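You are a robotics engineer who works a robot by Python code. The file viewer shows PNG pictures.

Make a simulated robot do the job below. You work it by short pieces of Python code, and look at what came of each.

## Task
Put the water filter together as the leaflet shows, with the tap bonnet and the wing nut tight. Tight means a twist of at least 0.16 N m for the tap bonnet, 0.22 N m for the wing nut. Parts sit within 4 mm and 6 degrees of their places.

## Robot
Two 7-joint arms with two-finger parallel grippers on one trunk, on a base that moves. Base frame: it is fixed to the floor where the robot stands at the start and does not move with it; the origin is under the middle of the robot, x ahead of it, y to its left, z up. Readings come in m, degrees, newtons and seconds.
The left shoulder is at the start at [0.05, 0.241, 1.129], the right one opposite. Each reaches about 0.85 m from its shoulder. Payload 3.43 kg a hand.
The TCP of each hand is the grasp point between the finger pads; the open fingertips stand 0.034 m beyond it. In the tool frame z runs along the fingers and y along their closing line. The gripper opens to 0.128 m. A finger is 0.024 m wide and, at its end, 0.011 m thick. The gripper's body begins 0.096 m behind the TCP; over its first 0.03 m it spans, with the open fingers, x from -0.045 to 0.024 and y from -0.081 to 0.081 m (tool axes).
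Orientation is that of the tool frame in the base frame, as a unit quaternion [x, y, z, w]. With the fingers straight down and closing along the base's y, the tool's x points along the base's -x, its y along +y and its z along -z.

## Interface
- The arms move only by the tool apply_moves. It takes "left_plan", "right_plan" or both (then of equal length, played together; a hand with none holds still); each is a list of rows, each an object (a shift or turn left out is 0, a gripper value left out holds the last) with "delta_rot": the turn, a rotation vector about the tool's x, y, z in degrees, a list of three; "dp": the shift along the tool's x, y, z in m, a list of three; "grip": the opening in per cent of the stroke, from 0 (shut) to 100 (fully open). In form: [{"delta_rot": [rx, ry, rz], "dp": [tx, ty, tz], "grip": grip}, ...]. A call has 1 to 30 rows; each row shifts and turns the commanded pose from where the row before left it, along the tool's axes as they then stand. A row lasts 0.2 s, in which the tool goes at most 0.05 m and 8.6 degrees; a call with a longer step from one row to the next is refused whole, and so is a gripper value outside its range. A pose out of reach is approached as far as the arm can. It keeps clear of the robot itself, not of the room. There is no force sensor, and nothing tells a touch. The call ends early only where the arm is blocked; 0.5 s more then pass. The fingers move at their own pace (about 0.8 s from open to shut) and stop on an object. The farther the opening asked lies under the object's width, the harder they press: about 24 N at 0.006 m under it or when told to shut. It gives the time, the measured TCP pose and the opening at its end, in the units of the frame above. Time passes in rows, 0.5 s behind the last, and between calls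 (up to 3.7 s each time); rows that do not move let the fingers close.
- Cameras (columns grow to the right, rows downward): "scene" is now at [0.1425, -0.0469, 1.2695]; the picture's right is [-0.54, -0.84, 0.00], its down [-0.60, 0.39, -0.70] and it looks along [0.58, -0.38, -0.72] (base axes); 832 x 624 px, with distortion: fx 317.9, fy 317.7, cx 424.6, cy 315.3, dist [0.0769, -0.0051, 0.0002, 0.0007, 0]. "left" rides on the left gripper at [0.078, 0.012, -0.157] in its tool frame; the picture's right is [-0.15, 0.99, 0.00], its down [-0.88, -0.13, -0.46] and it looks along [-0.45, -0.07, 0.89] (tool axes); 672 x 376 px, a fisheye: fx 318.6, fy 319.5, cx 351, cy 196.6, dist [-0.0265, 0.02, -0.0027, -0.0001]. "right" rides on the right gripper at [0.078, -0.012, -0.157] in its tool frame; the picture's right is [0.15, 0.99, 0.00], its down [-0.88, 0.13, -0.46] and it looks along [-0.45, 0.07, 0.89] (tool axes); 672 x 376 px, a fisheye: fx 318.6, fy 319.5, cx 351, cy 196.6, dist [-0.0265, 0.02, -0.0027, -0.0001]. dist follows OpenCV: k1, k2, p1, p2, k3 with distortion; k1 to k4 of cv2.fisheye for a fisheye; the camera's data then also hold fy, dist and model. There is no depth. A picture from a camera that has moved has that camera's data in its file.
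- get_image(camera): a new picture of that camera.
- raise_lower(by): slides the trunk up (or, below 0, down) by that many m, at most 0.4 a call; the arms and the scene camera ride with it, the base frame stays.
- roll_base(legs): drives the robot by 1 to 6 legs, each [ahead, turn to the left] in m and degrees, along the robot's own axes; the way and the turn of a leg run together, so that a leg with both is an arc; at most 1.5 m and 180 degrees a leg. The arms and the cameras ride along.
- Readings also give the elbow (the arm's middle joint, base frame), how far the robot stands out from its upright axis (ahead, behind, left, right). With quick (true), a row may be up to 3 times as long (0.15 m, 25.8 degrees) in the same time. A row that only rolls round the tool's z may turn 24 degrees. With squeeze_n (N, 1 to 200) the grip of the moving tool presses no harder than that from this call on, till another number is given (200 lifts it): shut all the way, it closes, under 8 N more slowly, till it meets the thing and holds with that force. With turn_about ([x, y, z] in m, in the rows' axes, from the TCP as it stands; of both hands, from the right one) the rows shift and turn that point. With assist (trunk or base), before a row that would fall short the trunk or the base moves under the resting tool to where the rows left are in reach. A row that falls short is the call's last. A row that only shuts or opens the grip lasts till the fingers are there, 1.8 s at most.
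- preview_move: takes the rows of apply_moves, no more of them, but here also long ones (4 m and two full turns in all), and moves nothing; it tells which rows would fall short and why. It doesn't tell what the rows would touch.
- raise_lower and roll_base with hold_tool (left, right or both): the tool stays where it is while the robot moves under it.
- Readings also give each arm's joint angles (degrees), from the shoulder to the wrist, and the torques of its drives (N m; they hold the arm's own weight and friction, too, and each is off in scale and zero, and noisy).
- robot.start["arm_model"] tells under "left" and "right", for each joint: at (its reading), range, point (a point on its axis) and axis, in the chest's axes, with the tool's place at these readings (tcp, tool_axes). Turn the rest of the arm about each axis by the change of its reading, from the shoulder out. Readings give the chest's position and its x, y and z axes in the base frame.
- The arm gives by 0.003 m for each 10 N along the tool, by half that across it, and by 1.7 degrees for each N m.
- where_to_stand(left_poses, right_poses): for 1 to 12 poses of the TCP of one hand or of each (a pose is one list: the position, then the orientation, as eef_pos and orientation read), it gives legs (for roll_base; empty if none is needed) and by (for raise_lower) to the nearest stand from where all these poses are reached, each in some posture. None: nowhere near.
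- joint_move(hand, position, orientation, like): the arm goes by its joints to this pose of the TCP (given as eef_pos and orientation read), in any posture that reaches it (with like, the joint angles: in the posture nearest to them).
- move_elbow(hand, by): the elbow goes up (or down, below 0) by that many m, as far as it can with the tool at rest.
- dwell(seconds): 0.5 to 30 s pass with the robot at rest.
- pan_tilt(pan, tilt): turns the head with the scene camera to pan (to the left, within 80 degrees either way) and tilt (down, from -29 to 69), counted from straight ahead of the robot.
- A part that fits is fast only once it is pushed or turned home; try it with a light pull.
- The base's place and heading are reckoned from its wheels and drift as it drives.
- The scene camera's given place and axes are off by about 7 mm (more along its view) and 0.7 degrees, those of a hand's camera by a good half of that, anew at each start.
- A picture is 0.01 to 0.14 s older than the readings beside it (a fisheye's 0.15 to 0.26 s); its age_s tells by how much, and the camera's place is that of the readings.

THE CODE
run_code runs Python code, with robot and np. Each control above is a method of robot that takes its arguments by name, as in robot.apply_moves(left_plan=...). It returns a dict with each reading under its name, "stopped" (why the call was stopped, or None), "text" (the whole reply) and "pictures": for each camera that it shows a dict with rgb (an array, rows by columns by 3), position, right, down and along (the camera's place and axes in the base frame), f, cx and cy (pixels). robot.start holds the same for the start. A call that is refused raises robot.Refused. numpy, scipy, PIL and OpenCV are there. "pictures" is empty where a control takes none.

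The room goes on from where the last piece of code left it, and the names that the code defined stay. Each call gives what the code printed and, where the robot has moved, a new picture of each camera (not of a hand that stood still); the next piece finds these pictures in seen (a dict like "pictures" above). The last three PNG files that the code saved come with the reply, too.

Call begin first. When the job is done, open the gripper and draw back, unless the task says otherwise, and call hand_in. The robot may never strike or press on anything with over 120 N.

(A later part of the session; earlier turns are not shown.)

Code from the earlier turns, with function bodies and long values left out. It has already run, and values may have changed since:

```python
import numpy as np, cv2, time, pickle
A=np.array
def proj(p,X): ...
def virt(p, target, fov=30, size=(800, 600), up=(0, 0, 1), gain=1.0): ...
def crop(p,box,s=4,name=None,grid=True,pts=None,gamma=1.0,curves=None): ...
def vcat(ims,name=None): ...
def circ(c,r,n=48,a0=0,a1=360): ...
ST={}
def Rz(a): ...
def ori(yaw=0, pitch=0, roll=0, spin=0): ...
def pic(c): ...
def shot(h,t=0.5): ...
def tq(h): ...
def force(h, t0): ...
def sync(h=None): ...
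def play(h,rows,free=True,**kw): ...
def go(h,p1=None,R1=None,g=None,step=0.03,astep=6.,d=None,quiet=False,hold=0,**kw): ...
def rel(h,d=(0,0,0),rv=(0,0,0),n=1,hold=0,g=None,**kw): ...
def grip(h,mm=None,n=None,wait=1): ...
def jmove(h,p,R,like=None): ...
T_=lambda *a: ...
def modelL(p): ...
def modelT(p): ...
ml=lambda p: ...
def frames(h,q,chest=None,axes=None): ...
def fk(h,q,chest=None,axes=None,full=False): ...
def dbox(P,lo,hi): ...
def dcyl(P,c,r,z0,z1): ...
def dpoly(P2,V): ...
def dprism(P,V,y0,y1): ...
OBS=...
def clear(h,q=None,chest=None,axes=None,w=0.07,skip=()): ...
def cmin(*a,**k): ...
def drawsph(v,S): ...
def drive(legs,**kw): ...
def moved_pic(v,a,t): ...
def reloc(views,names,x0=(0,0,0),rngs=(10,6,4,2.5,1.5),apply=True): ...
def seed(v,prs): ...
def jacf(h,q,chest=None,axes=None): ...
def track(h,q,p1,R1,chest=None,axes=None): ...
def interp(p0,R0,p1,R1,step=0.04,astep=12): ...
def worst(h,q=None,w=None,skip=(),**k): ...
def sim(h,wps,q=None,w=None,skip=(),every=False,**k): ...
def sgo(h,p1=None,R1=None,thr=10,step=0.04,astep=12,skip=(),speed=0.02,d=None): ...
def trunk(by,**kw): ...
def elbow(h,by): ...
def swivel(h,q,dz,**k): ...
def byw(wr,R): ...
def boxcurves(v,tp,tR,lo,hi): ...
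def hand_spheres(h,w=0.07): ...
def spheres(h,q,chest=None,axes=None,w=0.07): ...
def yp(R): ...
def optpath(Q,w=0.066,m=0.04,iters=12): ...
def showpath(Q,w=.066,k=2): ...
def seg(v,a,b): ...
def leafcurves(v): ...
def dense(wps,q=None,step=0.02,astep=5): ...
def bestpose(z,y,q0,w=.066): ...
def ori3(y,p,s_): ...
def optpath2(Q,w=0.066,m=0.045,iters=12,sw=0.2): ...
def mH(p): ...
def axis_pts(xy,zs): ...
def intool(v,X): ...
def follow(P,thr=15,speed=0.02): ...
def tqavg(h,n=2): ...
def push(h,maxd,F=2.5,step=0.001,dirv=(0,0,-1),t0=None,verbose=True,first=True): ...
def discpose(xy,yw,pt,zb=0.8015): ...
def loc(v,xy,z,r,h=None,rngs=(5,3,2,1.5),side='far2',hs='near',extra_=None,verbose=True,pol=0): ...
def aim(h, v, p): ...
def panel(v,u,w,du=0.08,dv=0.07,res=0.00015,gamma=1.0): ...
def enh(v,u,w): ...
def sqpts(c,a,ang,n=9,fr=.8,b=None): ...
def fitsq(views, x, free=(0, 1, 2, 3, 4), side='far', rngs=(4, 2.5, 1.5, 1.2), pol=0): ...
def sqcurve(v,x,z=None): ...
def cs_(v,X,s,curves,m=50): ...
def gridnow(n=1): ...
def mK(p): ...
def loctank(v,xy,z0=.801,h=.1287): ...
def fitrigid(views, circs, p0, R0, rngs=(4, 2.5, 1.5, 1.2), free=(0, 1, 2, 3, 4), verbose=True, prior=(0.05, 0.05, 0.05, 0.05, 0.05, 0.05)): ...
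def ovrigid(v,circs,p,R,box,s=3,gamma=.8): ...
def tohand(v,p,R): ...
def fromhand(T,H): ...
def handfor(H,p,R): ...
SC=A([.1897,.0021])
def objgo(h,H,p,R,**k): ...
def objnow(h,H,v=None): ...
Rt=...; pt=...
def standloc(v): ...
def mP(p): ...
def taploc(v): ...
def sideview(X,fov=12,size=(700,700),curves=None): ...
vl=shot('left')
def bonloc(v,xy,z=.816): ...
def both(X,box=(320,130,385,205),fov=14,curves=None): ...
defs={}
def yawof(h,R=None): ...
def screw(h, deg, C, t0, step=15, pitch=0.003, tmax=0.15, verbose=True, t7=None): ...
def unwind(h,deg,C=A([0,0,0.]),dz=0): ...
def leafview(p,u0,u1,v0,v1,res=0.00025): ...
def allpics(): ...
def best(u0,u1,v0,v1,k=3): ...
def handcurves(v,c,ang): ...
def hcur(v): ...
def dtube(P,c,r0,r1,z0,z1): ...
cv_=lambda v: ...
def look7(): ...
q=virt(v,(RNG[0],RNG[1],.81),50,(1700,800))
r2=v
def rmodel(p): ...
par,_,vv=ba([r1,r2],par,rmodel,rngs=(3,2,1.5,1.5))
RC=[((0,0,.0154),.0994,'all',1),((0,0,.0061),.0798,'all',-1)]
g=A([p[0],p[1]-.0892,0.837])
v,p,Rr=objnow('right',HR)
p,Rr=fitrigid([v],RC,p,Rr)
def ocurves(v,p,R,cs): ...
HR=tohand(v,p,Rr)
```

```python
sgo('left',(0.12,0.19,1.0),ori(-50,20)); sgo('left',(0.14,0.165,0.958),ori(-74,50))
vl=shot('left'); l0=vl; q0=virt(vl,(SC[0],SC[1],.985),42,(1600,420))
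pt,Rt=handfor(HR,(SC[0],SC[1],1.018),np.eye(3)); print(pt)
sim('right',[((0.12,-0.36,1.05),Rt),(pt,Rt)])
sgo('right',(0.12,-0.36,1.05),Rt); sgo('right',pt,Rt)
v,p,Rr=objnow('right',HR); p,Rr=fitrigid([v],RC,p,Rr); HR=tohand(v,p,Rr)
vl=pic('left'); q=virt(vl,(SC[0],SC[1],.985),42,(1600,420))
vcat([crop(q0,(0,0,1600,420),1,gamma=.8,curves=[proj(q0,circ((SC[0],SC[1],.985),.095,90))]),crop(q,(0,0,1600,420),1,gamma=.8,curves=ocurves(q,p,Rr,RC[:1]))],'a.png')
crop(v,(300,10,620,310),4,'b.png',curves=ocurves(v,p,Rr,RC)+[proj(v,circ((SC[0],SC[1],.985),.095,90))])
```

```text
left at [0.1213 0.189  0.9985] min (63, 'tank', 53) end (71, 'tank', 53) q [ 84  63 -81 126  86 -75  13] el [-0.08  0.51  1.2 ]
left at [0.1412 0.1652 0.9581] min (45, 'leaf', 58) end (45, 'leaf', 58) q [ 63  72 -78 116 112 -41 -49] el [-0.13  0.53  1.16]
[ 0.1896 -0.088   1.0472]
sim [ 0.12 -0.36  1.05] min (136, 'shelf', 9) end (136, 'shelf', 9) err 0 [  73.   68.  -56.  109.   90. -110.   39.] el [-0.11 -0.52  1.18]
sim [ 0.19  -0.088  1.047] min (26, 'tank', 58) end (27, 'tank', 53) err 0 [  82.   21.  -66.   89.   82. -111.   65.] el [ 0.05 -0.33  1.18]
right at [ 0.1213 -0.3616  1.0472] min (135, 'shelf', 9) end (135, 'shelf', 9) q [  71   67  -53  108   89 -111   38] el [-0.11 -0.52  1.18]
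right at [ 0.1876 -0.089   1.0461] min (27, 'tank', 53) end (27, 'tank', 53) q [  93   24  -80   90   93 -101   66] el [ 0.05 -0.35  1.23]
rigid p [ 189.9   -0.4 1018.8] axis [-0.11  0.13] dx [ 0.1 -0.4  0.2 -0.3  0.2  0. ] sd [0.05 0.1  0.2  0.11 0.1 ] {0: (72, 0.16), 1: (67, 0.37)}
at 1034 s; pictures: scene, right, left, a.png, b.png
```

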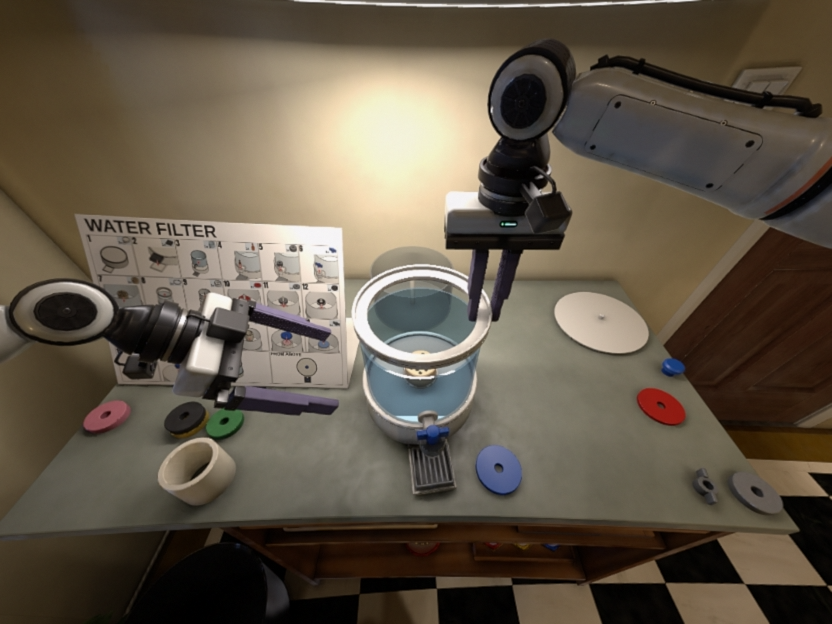

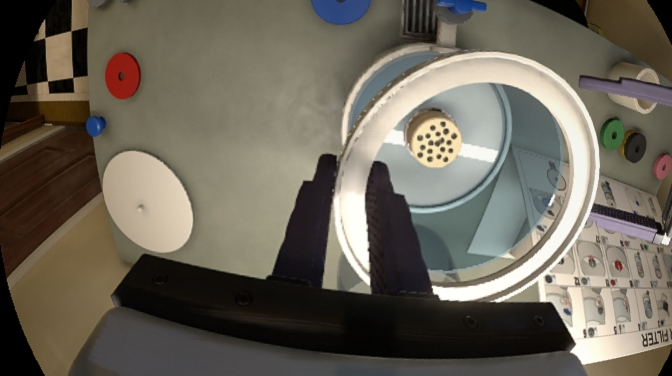

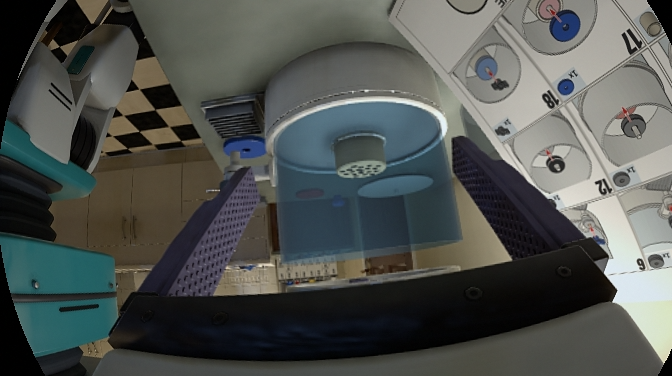

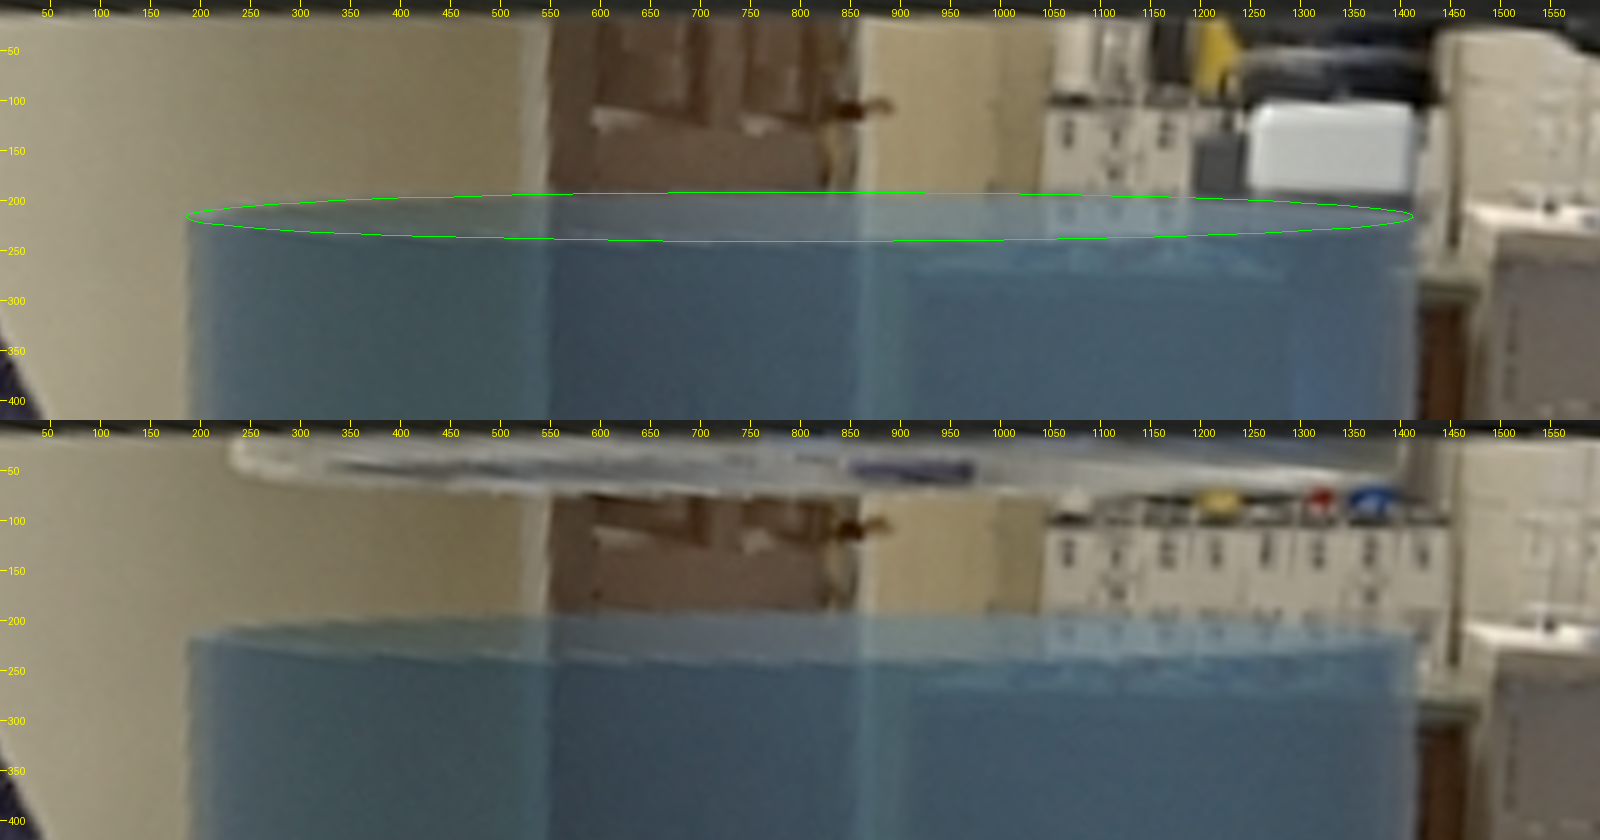

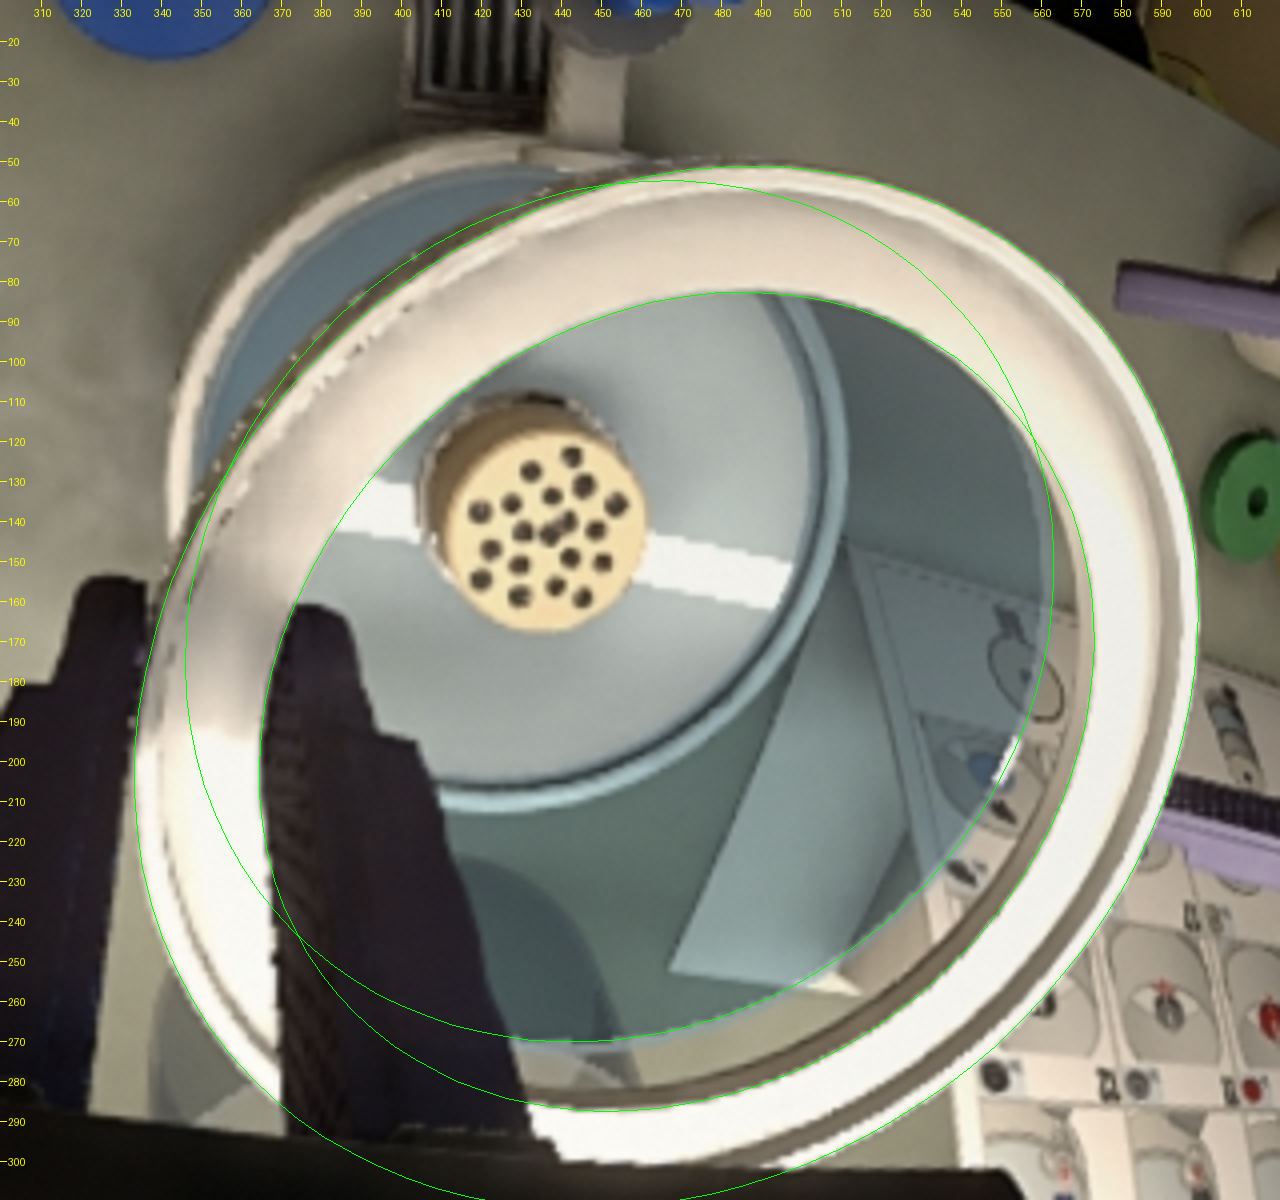

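```python
def vis(X,u,f): return (X[:,0]>SC[0]+.0)&(X[:,1]>-.03)|(X[:,1]>.085)
b=loc(v,SC[:2],.985,.095,side=vis,pol=-1,rngs=(3,2,1.5))
b2=loc(v,SC[:2],.8927,.0275,side='far2',pol=1,rngs=(3,2,1.5))
tgt=A([b[0],b[1],.985+.0073+.004]); print((tgt-p)*1000)
go('right',d=tgt-p,step=.005,hold=1)
def look8():
    v,p,Rr=objnow('right',HR); p,Rr=fitrigid([v],RC,p,Rr)
    vl=pic('left'); q=virt(vl,(SC[0],SC[1],.985),42,(1600,420)); vs=pic('scene'); qs=virt(vs,(SC[0],SC[1],.985),32,(800,640))
    crop(q,(0,0,1600,420),1,'a.png',gamma=.8); crop(qs,(0,0,800,640),1,'b.png',gamma=.8)
    return v,p,Rr
v,p,Rr=look8(); b2=loc(v,SC[:2],.8927,.0275,side='far2',pol=1,rngs=(3,2,1.5))
```

```text
loc [190.9  -0.5] shift [ 1.2 -2.6] n 32 res 0.20
loc [192.    0.5] shift [ 2.3 -1.6] n 27 res 0.17
[  1.0259  -0.1254 -22.469 ]
right at [ 0.1908 -0.088   1.0253] err [0.8 0.4 0.9] [ 0.1 -0.3  0. ] w 0.0202 q [ 91  24 -81  90  91 -99  65]
rigid p [192.9  -0.4 996.2] axis [-0.23  0.08] dx [-0.  0. -0. -0. -0.  0.] sd [0.05 0.14 0.24 0.12 0.1 ] {0: (73, 0.17), 1: (67, 0.38)}
loc [191.3   0.1] shift [ 1.6 -2. ] n 25 res 0.29
at 1036 s; pictures: scene, right, a.png, b.png
```

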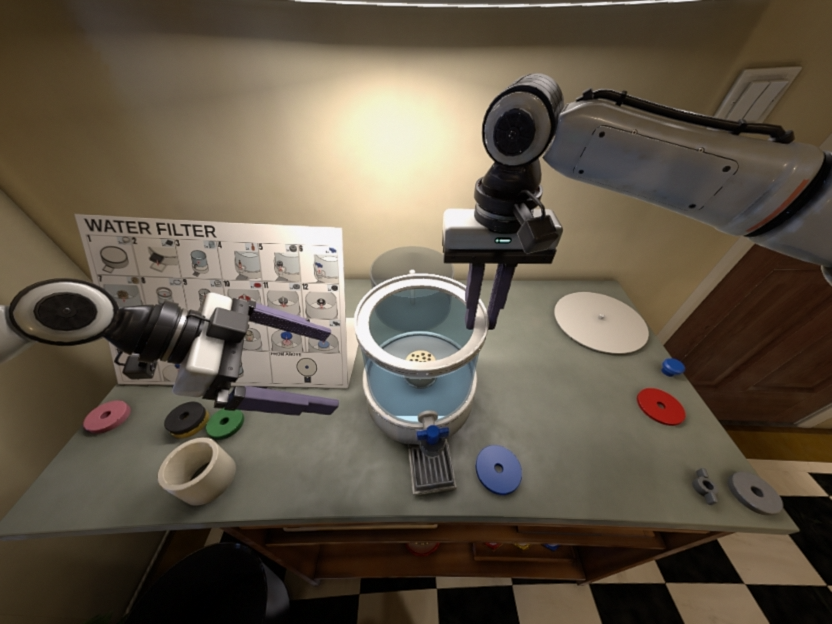

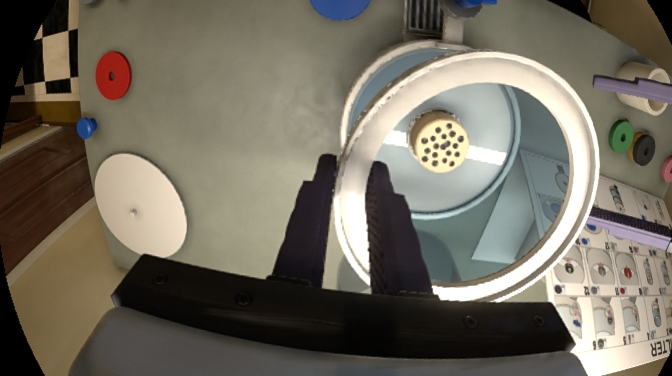

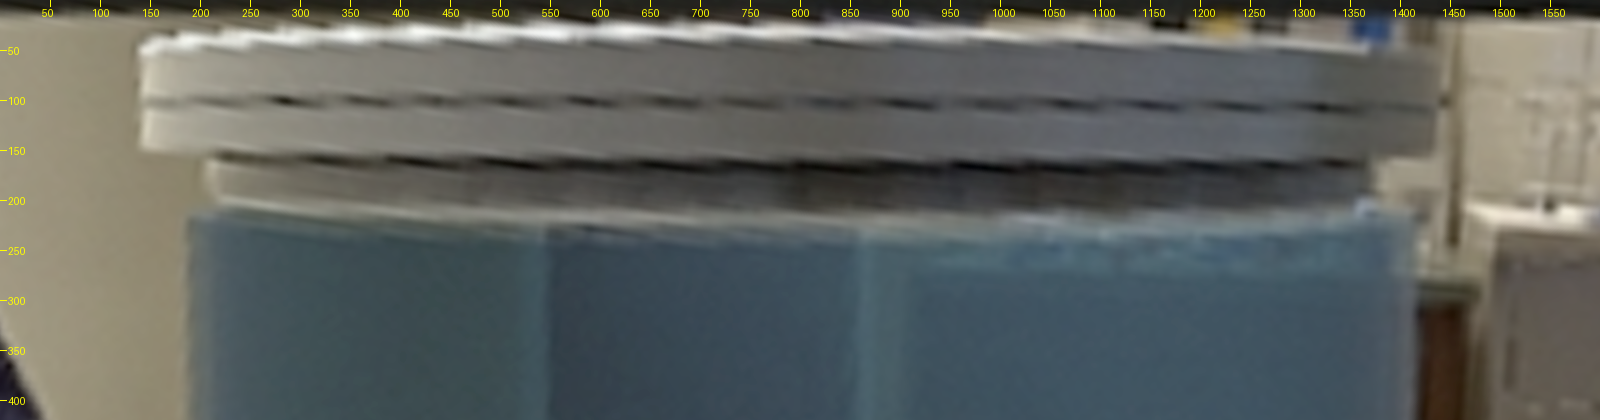

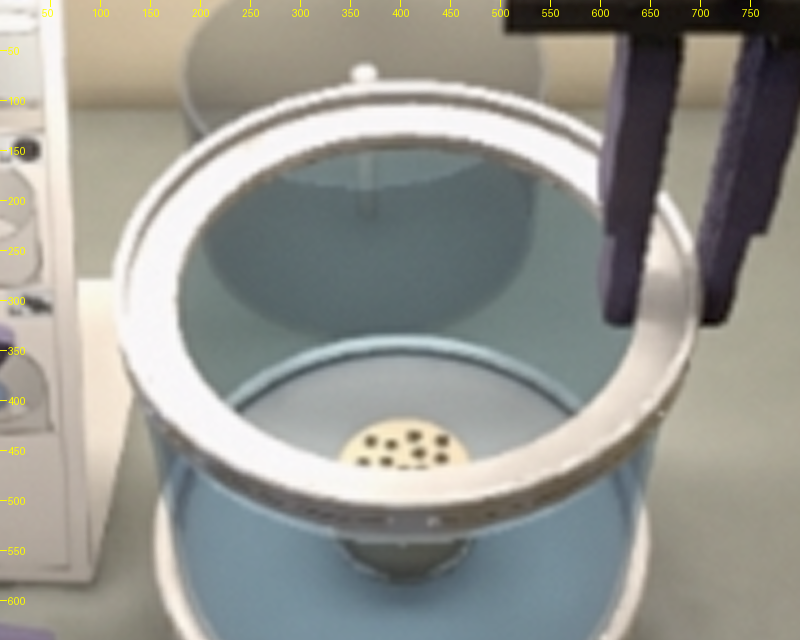

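```python
rel('right',(-0.0022,-0.0002,0),n=2,hold=1,free=False)
v,p,Rr=look8(); b2=loc(v,SC[:2],.8927,.0275,side='far2',pol=1,rngs=(3,2,1.5))
```

```text
rigid p [189.4  -0.1 995.6] axis [-0.12  0.19] dx [-0.   0.  -0.  -0.1  0.   0. ] sd [0.05 0.13 0.24 0.12 0.1 ] {0: (73, 0.17), 1: (67, 0.37)}
loc [190.3   0. ] shift [ 0.6 -2.1] n 26 res 0.20
at 1037 s; pictures: scene, a.png, b.png
```

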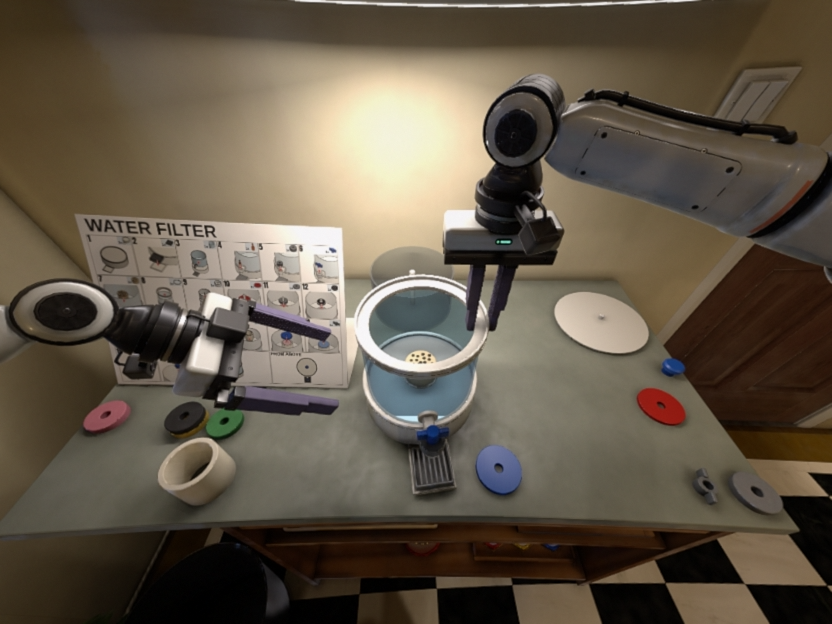

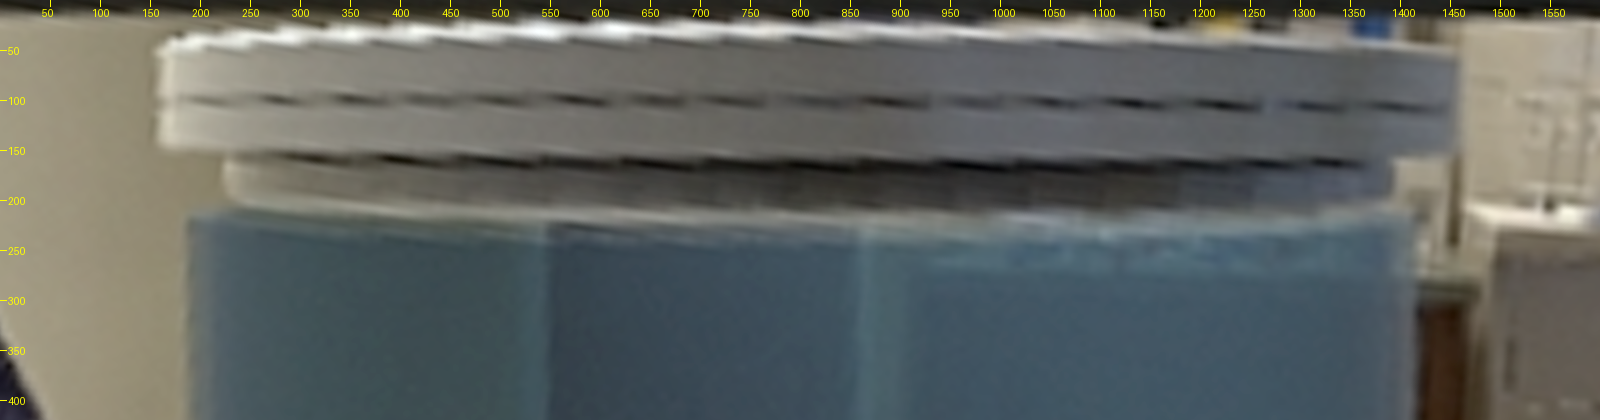

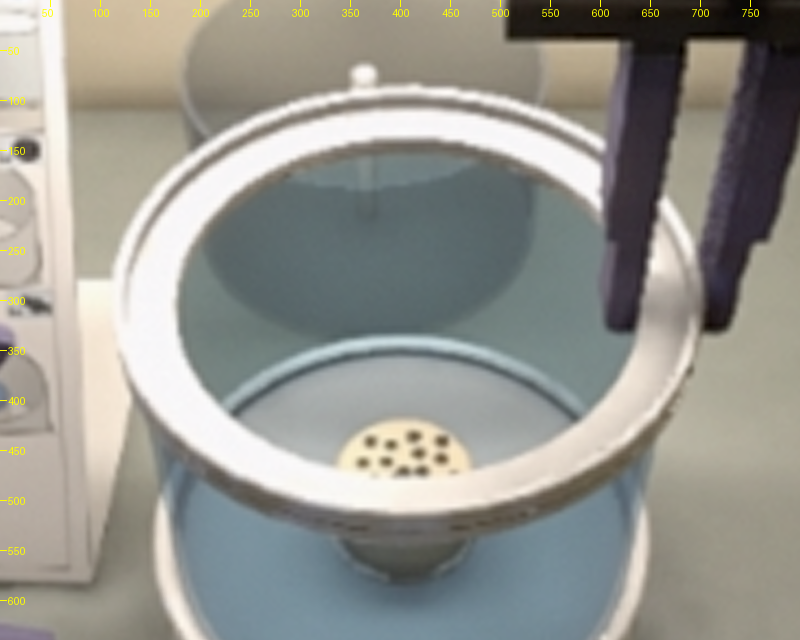

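```python
rel('right',(0.0008,0.0004,0),hold=1,free=False)
hit=push('right',0.007,F=2); t0=ST['t0']
v,p,Rr=look8(); print((tohand(v,p,Rr)[0]-HR[0])*1000)
```

```text
push False 1022.7:1021.4/[ 0.4  0.1 -0.6] 1021.7:1021.0/[-0.1 -0.2 -0.1] 1020.7:1021.1/[ 0.1  0.  -0.5] 1019.7:1019.5/[ 0.1 -0.2  0. ] 1018.7:1019.4/[-0.1 -0.5  0.5] 1017.7:1017.6/[-0.1 -0.8  0.9]
rigid p [191.6   1.8 986.2] axis [-0.27 -0.56] dx [-0.2  1.  -1.8  0.6 -0.2  0. ] sd [0.04 0.18 0.33 0.16 0.1 ] {0: (69, 0.14), 1: (66, 0.18)}
[0.1788 0.9503 1.7677]
at 1043 s; pictures: scene, right, a.png, b.png
```

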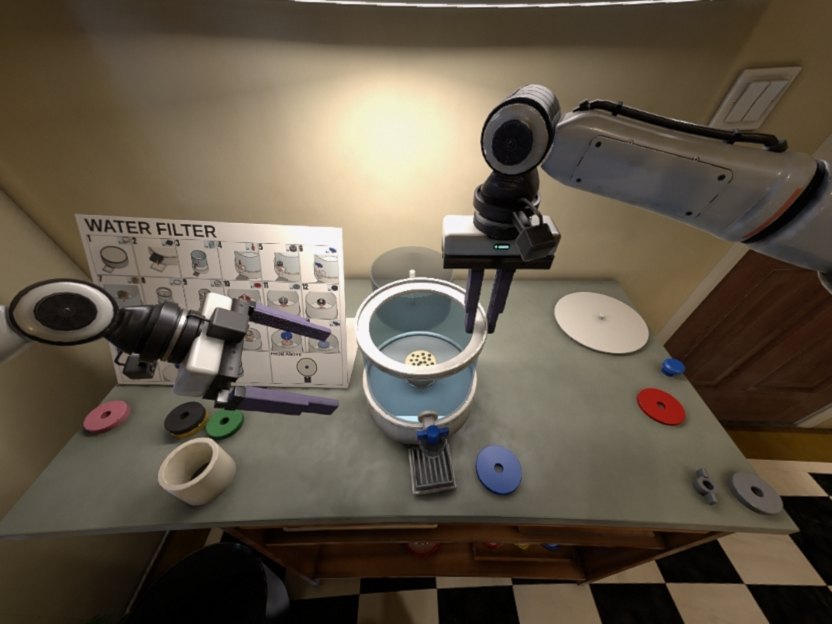

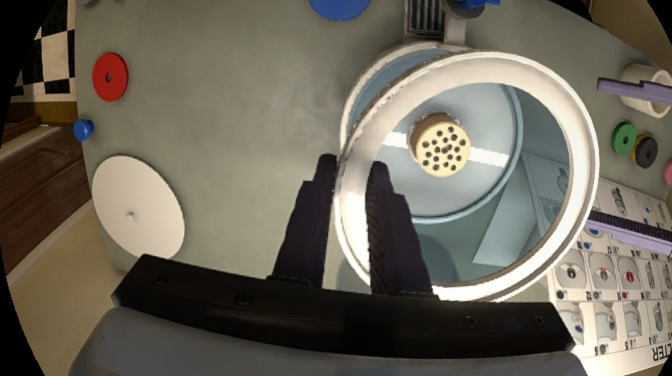

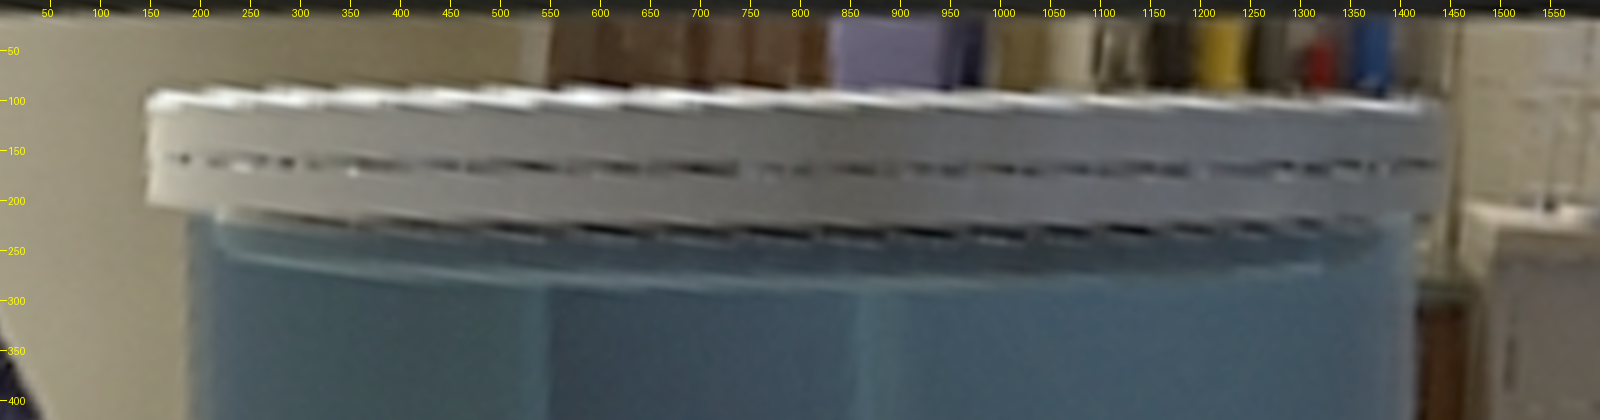

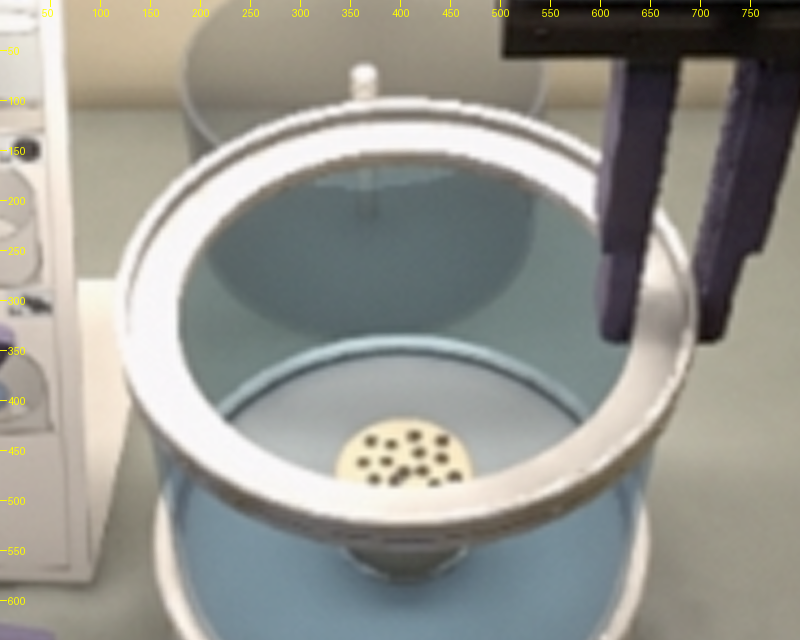

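```python
rel('right',(-0.0005,0,0),free=False)
hit=push('right',0.005,F=2,t0=t0,first=False)
grip('right',36)
go('right',d=(0,0,.035),step=.006,hold=1)
v=shot('right'); p,Rr=fitrigid([v],RC,(SC[0],SC[1],.985),np.eye(3)); RINGP=p
vl=pic('left'); q=virt(vl,(SC[0],SC[1],.985),42,(1600,420)); crop(q,(0,0,1600,420),1,'a.png',gamma=.8)
```

```text
push True 1016.7:1015.4/[-0.1 -0.1  0.3] 1015.7:1015.2/[ 0.1 -0.3 -0.3] 1014.7:1013.9/[-0.2 -0.6 -1.5] 1013.7:1013.8/[ 1.1  0.4 -2.7]
right width 0.0364
right at [ 0.1896 -0.0882  1.048 ] err [ 1.2 -0.1 -0.7] [ 0.1  0.  -0.1] w 0.0364 q [  94   24  -81   89   94 -101   65]
rigid p [190.    0.  985.6] axis [ 0.25 -0.03] dx [ 0.3 -2.1  0.6  0.   0.3  0. ] sd [0.05 0.06 0.15 0.1  0.08] {0: (95, 0.13), 1: (91, 0.22)}
at 1049 s; pictures: scene, right, a.png
```

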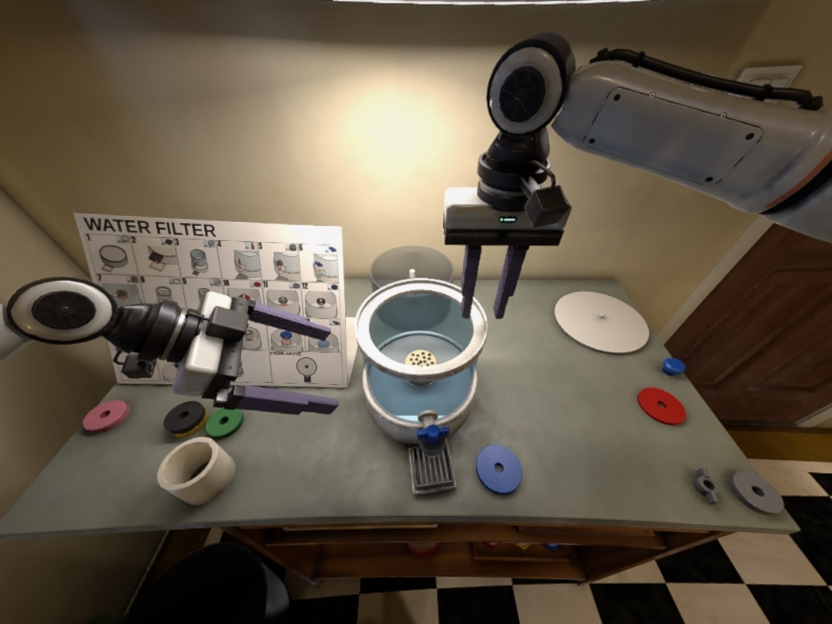

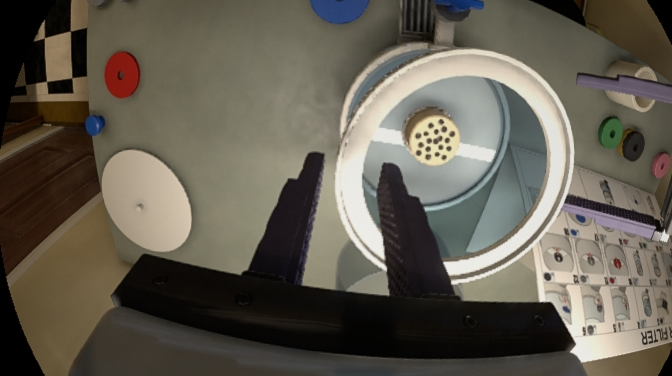

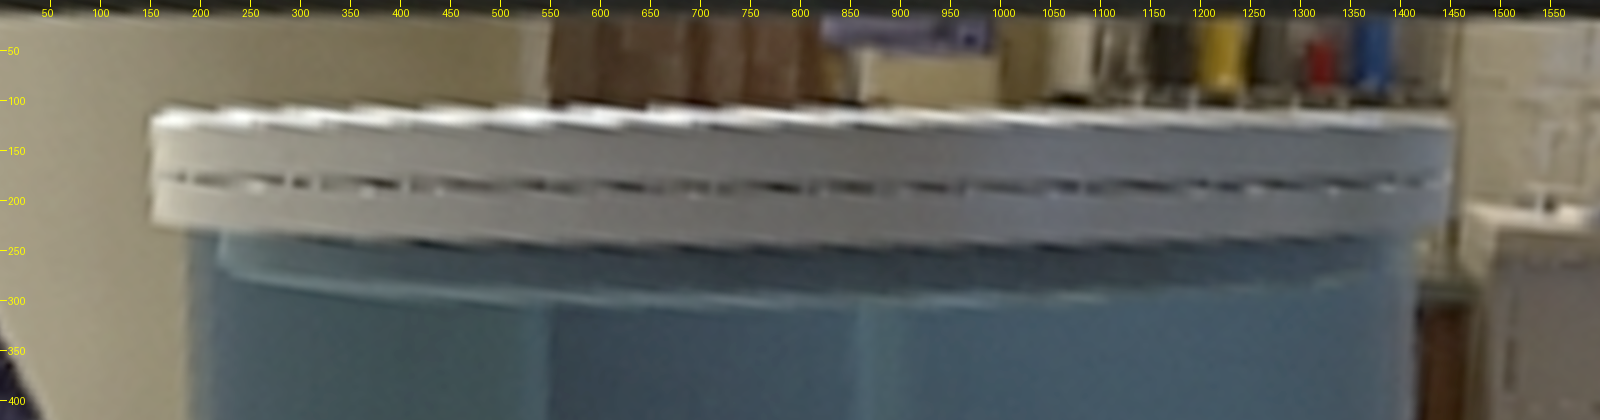

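```python
OBS['ring']=lambda P:dtube(P,SC,.079,.1,.978,1.001)
CT=A([0.4368,0.0225])
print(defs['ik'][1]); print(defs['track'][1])
def wallgrip(c,phi,lean,z,flip=0,r=.0932):
    p=A([c[0]+r*np.cos(np.radians(phi)),c[1]+r*np.sin(np.radians(phi)),z]); return p,ori(phi+90,lean,0,180*flip)
q0=A(ST['right_joint angles'])
for phi in(-110,-100,-90,-80,-70):
  for lean in(20,30,40):
    for flip in(0,1):
        p,R=wallgrip(CT,phi,lean,.882,flip)
        q=q0.copy(); pa,Ra=fk('right',q)
        for p1,R1 in[((.25,-.2,1.0),ori(phi+90,lean,0,90*flip)),(p,R)]:
            for a,b in interp(pa,Ra,A(p1),R1,.03,10): q,e=track('right',q,a,b,None,None)
            pa,Ra=A(p1),R1
        if e<.002: print(phi,lean,flip,q.round(0),cmin('right',q,w=.03,skip=('clear',)))
```

```text
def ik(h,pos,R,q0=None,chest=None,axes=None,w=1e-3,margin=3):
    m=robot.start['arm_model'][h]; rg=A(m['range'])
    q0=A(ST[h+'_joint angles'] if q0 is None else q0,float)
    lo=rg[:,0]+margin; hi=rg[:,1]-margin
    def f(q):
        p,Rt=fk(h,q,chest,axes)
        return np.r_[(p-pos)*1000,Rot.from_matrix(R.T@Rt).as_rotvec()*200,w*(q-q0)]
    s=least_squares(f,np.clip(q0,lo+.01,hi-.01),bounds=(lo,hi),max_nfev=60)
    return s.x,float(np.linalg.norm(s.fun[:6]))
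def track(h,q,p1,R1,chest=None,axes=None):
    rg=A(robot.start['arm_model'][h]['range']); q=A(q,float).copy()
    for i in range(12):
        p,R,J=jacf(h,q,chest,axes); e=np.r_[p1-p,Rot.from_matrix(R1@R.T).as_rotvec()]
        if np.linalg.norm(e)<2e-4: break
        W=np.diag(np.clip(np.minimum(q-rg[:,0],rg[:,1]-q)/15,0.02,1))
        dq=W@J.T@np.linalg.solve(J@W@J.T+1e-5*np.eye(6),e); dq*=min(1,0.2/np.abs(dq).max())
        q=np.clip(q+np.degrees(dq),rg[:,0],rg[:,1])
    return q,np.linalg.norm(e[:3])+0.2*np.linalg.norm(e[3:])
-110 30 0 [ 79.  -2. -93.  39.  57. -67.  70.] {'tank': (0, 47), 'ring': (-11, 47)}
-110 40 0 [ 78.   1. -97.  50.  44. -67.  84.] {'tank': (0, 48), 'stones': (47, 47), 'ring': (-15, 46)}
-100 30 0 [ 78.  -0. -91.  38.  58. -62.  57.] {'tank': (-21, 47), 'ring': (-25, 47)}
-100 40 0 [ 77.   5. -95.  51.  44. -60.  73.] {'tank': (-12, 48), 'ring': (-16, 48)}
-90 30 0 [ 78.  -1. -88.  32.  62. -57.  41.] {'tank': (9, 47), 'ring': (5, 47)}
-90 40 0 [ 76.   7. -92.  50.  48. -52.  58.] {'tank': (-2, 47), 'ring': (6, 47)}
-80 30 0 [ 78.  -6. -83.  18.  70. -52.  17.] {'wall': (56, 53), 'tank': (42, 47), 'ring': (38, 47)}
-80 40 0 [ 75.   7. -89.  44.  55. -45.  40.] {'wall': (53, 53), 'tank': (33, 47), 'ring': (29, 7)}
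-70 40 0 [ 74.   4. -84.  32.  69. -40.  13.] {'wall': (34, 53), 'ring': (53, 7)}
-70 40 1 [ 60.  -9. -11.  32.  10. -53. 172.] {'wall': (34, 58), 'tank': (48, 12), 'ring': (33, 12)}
at 1049 s; pictures: none, as the robot has not moved
```

```python
PH,LN=-81,35
pg,Rg=wallgrip(CT,PH,LN,.885,r=.0905); pg=pg+Rz(PH+90)@[.0014,0,0]; print(pg)
Hc=(Rg.T@(A([CT[0],CT[1],.801])-pg),Rg.T)
q=sim('right',[((0.2,-0.2,1.05),ori(0,10)),((.36,-.17,1.0),Rg),(pg+[0,0,.075],Rg),(pg,Rg)],skip=('clear',),w=.034)
W=[handfor(Hc,c,Rz(a)) for c,a in[((.425,.0225,.825),0),((.41,-.12,.83),0),((.33,-.22,.835),-5),((.2,-.24,.84),-9),((.19,-.23,1.03),-9),((SC[0],SC[1],1.03),-9),((SC[0],SC[1],.9912),-9)]]
sim('right',W,q=q,skip=('clear',),w=.01)
```

```text
[ 0.4523 -0.0667  0.885 ]
sim [ 0.2  -0.2   1.05] min (12, 'ring', 58) end (72, 'ring', 58) err 0 [ 93.  44. -80. 103.  87. -96.  58.] el [-0.01 -0.44  1.22]
sim [ 0.36 -0.17  1.  ] min (69, 'ring', 58) end (83, 'ring', 39) err 0 [ 85.  36. -84.  87.  62. -67.  46.] el [ 0.02 -0.41  1.18]
sim [ 0.452 -0.067  0.96 ] min (48, 'ring', 47) end (48, 'ring', 47) err 0 [ 83.   6. -84.  43.  63. -58.  33.] el [ 0.07 -0.25  1.17]
sim [ 0.452 -0.067  0.885] min (28, 'ring', 47) end (28, 'ring', 47) err 0 [ 76.   2. -86.  35.  61. -50.  32.] el [ 0.06 -0.23  1.13]
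sim [ 0.441 -0.067  0.909] min (20, 'ring', 47) end (20, 'ring', 47) err 0 [ 78.   7. -87.  45.  60. -54.  37.] el [ 0.06 -0.26  1.14]
sim [ 0.426 -0.209  0.914] min (33, 'ring', 47) end (83, 'wall', 53) err 0 [ 77.  30. -85.  63.  64. -52.  31.] el [ 0.03 -0.38  1.14]
sim [ 0.338 -0.31   0.919] min (96, 'wall', 53) end (156, 'ring', 40) err 0 [ 75.  54. -86.  90.  59. -54.  41.] el [-0.05 -0.48  1.15]
sim [ 0.201 -0.33   0.924] min (154, 'ring', 39) end (166, 'ring', 37) err 0 [ 72.  75. -87. 122.  49. -59.  58.] el [-0.15 -0.53  1.17]
sim [ 0.191 -0.32   1.114] min (159, 'shelf', 41) end (159, 'shelf', 41) err 0 [ 93.  74. -72. 123.  76. -84.  49.] el [-0.14 -0.53  1.21]
sim [ 0.191 -0.088  1.114] min (82, 'ring', 58) end (82, 'ring', 58) err 0 [ 98.  31. -77. 118.  68. -99.  83.] el [ 0.03 -0.38  1.24]
sim [ 0.191 -0.088  1.075] min (43, 'ring', 58) end (43, 'ring', 58) err 0 [ 94.  31. -81. 120.  63. -96.  85.] el [ 0.03 -0.38  1.22]
at 1049 s; pictures: none, as the robot has not moved
```

```python
sgo('right',(0.19,-0.12,1.06),ori(0,0)); sgo('right',(0.22,-0.22,1.05),ori(0,10)); sgo('right',(.36,-.17,1.0),Rg,speed=.03)
grip('right',34)
sgo('right',pg+[0,0,.075],Rg,skip=('clear',))
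v=shot('right'); c1=v
CC=[((0,0,.109),.0947,'far2'),((0,0,.109),.0947,'near2'),((0,0,0),.0947,'near2')]
p,Rr=fitrigid([v],CC,(CT[0],CT[1],.801),np.eye(3),free=(0,1))
crop(v,(290,20,600,320),4,'a.png',curves=ocurves(v,p,Rr,CC)+[seg(v,p,p+[0,0,.1])],gamma=.9)
```

```text
right at [ 0.1915 -0.1189  1.06  ] min (23, 'ring', 58) end (23, 'ring', 58) q [  94   29  -79   90   94 -102   62] el [ 0.04 -0.37  1.23]
right at [ 0.2195 -0.2214  1.0511] min (32, 'ring', 58) end (77, 'shelf', 9) q [ 92  45 -79  99  85 -96  53] el [-0.01 -0.44  1.22]
right at [ 0.3609 -0.1696  1.0002] min (77, 'shelf', 9) end (83, 'ring', 39) q [ 84  36 -83  86  61 -67  45] el [ 0.02 -0.41  1.18]
right width 0.0342
right at [ 0.4517 -0.0668  0.9591] min (47, 'ring', 47) end (47, 'ring', 47) q [ 82   6 -84  44  62 -58  34] el [ 0.07 -0.26  1.16]
rigid p [437.9  23.7 801. ] axis [0. 0.] dx [1.1 1.2 0.  0.  0.  0. ] sd [0.08 0.06] {0: (45, 0.42), 1: (36, 0.18), 2: (5, 0.04)}
at 1062 s; pictures: scene, right, a.png
```

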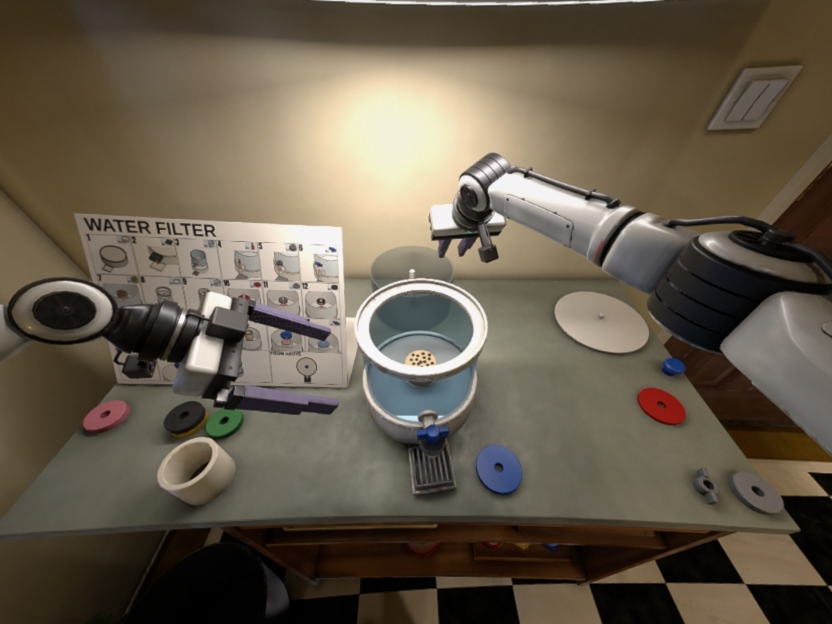

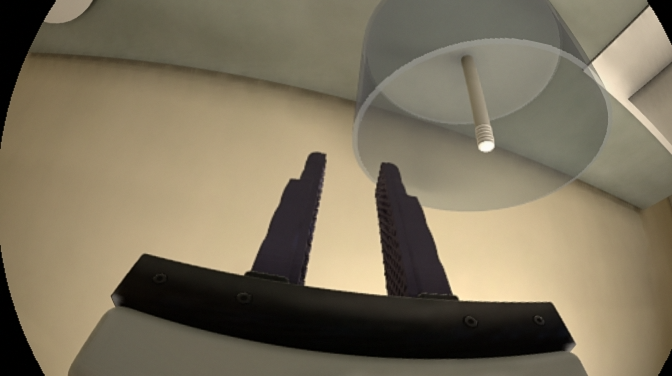

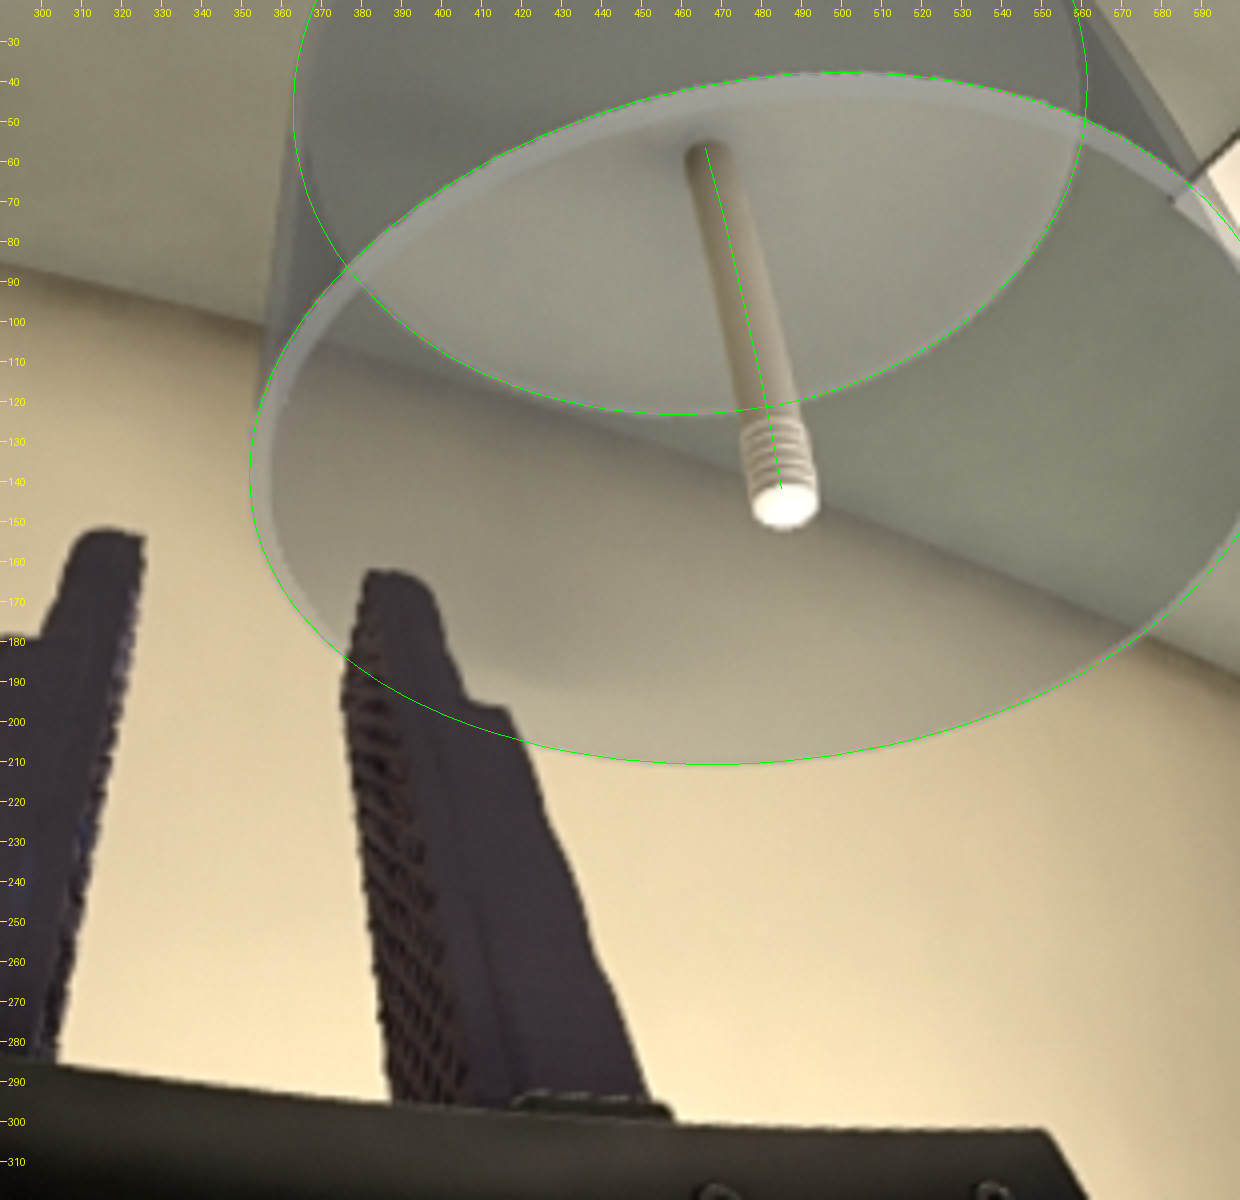

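```python
CT=p[:2].copy()
pg,Rg=wallgrip(CT,PH,LN,.885,r=.0905); pg=pg+Rz(PH+90)@[.0014,0,0]
pc=aim('right',v,pg)
sgo('right',pc+[0,0,.04],Rg,skip=('clear',),speed=.01); sgo('right',pc,Rg,skip=('clear',),speed=.008)
v=shot('right'); c2=v
p,Rr=fitrigid([v],CC,(CT[0],CT[1],.801),np.eye(3),free=(0,1,2)); print((tohand(v,p,Rr)[0]-Hc[0])*1000)
crop(v,(290,0,672,320),3,'a.png',curves=ocurves(v,p,Rr,CC)+[seg(v,p,p+[0,0,.104])],gamma=.9)
```

```text
right at [ 0.4508 -0.0661  0.9262] min (28, 'ring', 47) end (28, 'ring', 47) q [ 79   5 -84  41  61 -54  34] el [ 0.06 -0.25  1.15]
right at [ 0.4528 -0.0642  0.8842] min (27, 'ring', 47) end (27, 'ring', 47) q [ 76   2 -84  35  59 -50  32] el [ 0.06 -0.23  1.13]
rigid p [438.   22.3 802.3] axis [0. 0.] dx [ 0.2 -1.4  1.3  0.   0.   0. ] sd [0.07 0.09 0.07] {0: (26, 0.48), 1: (36, 0.21), 2: (35, 0.3)}
[ 0.4499 -0.3277 -0.7796]
at 1065 s; pictures: scene, right, a.png
```

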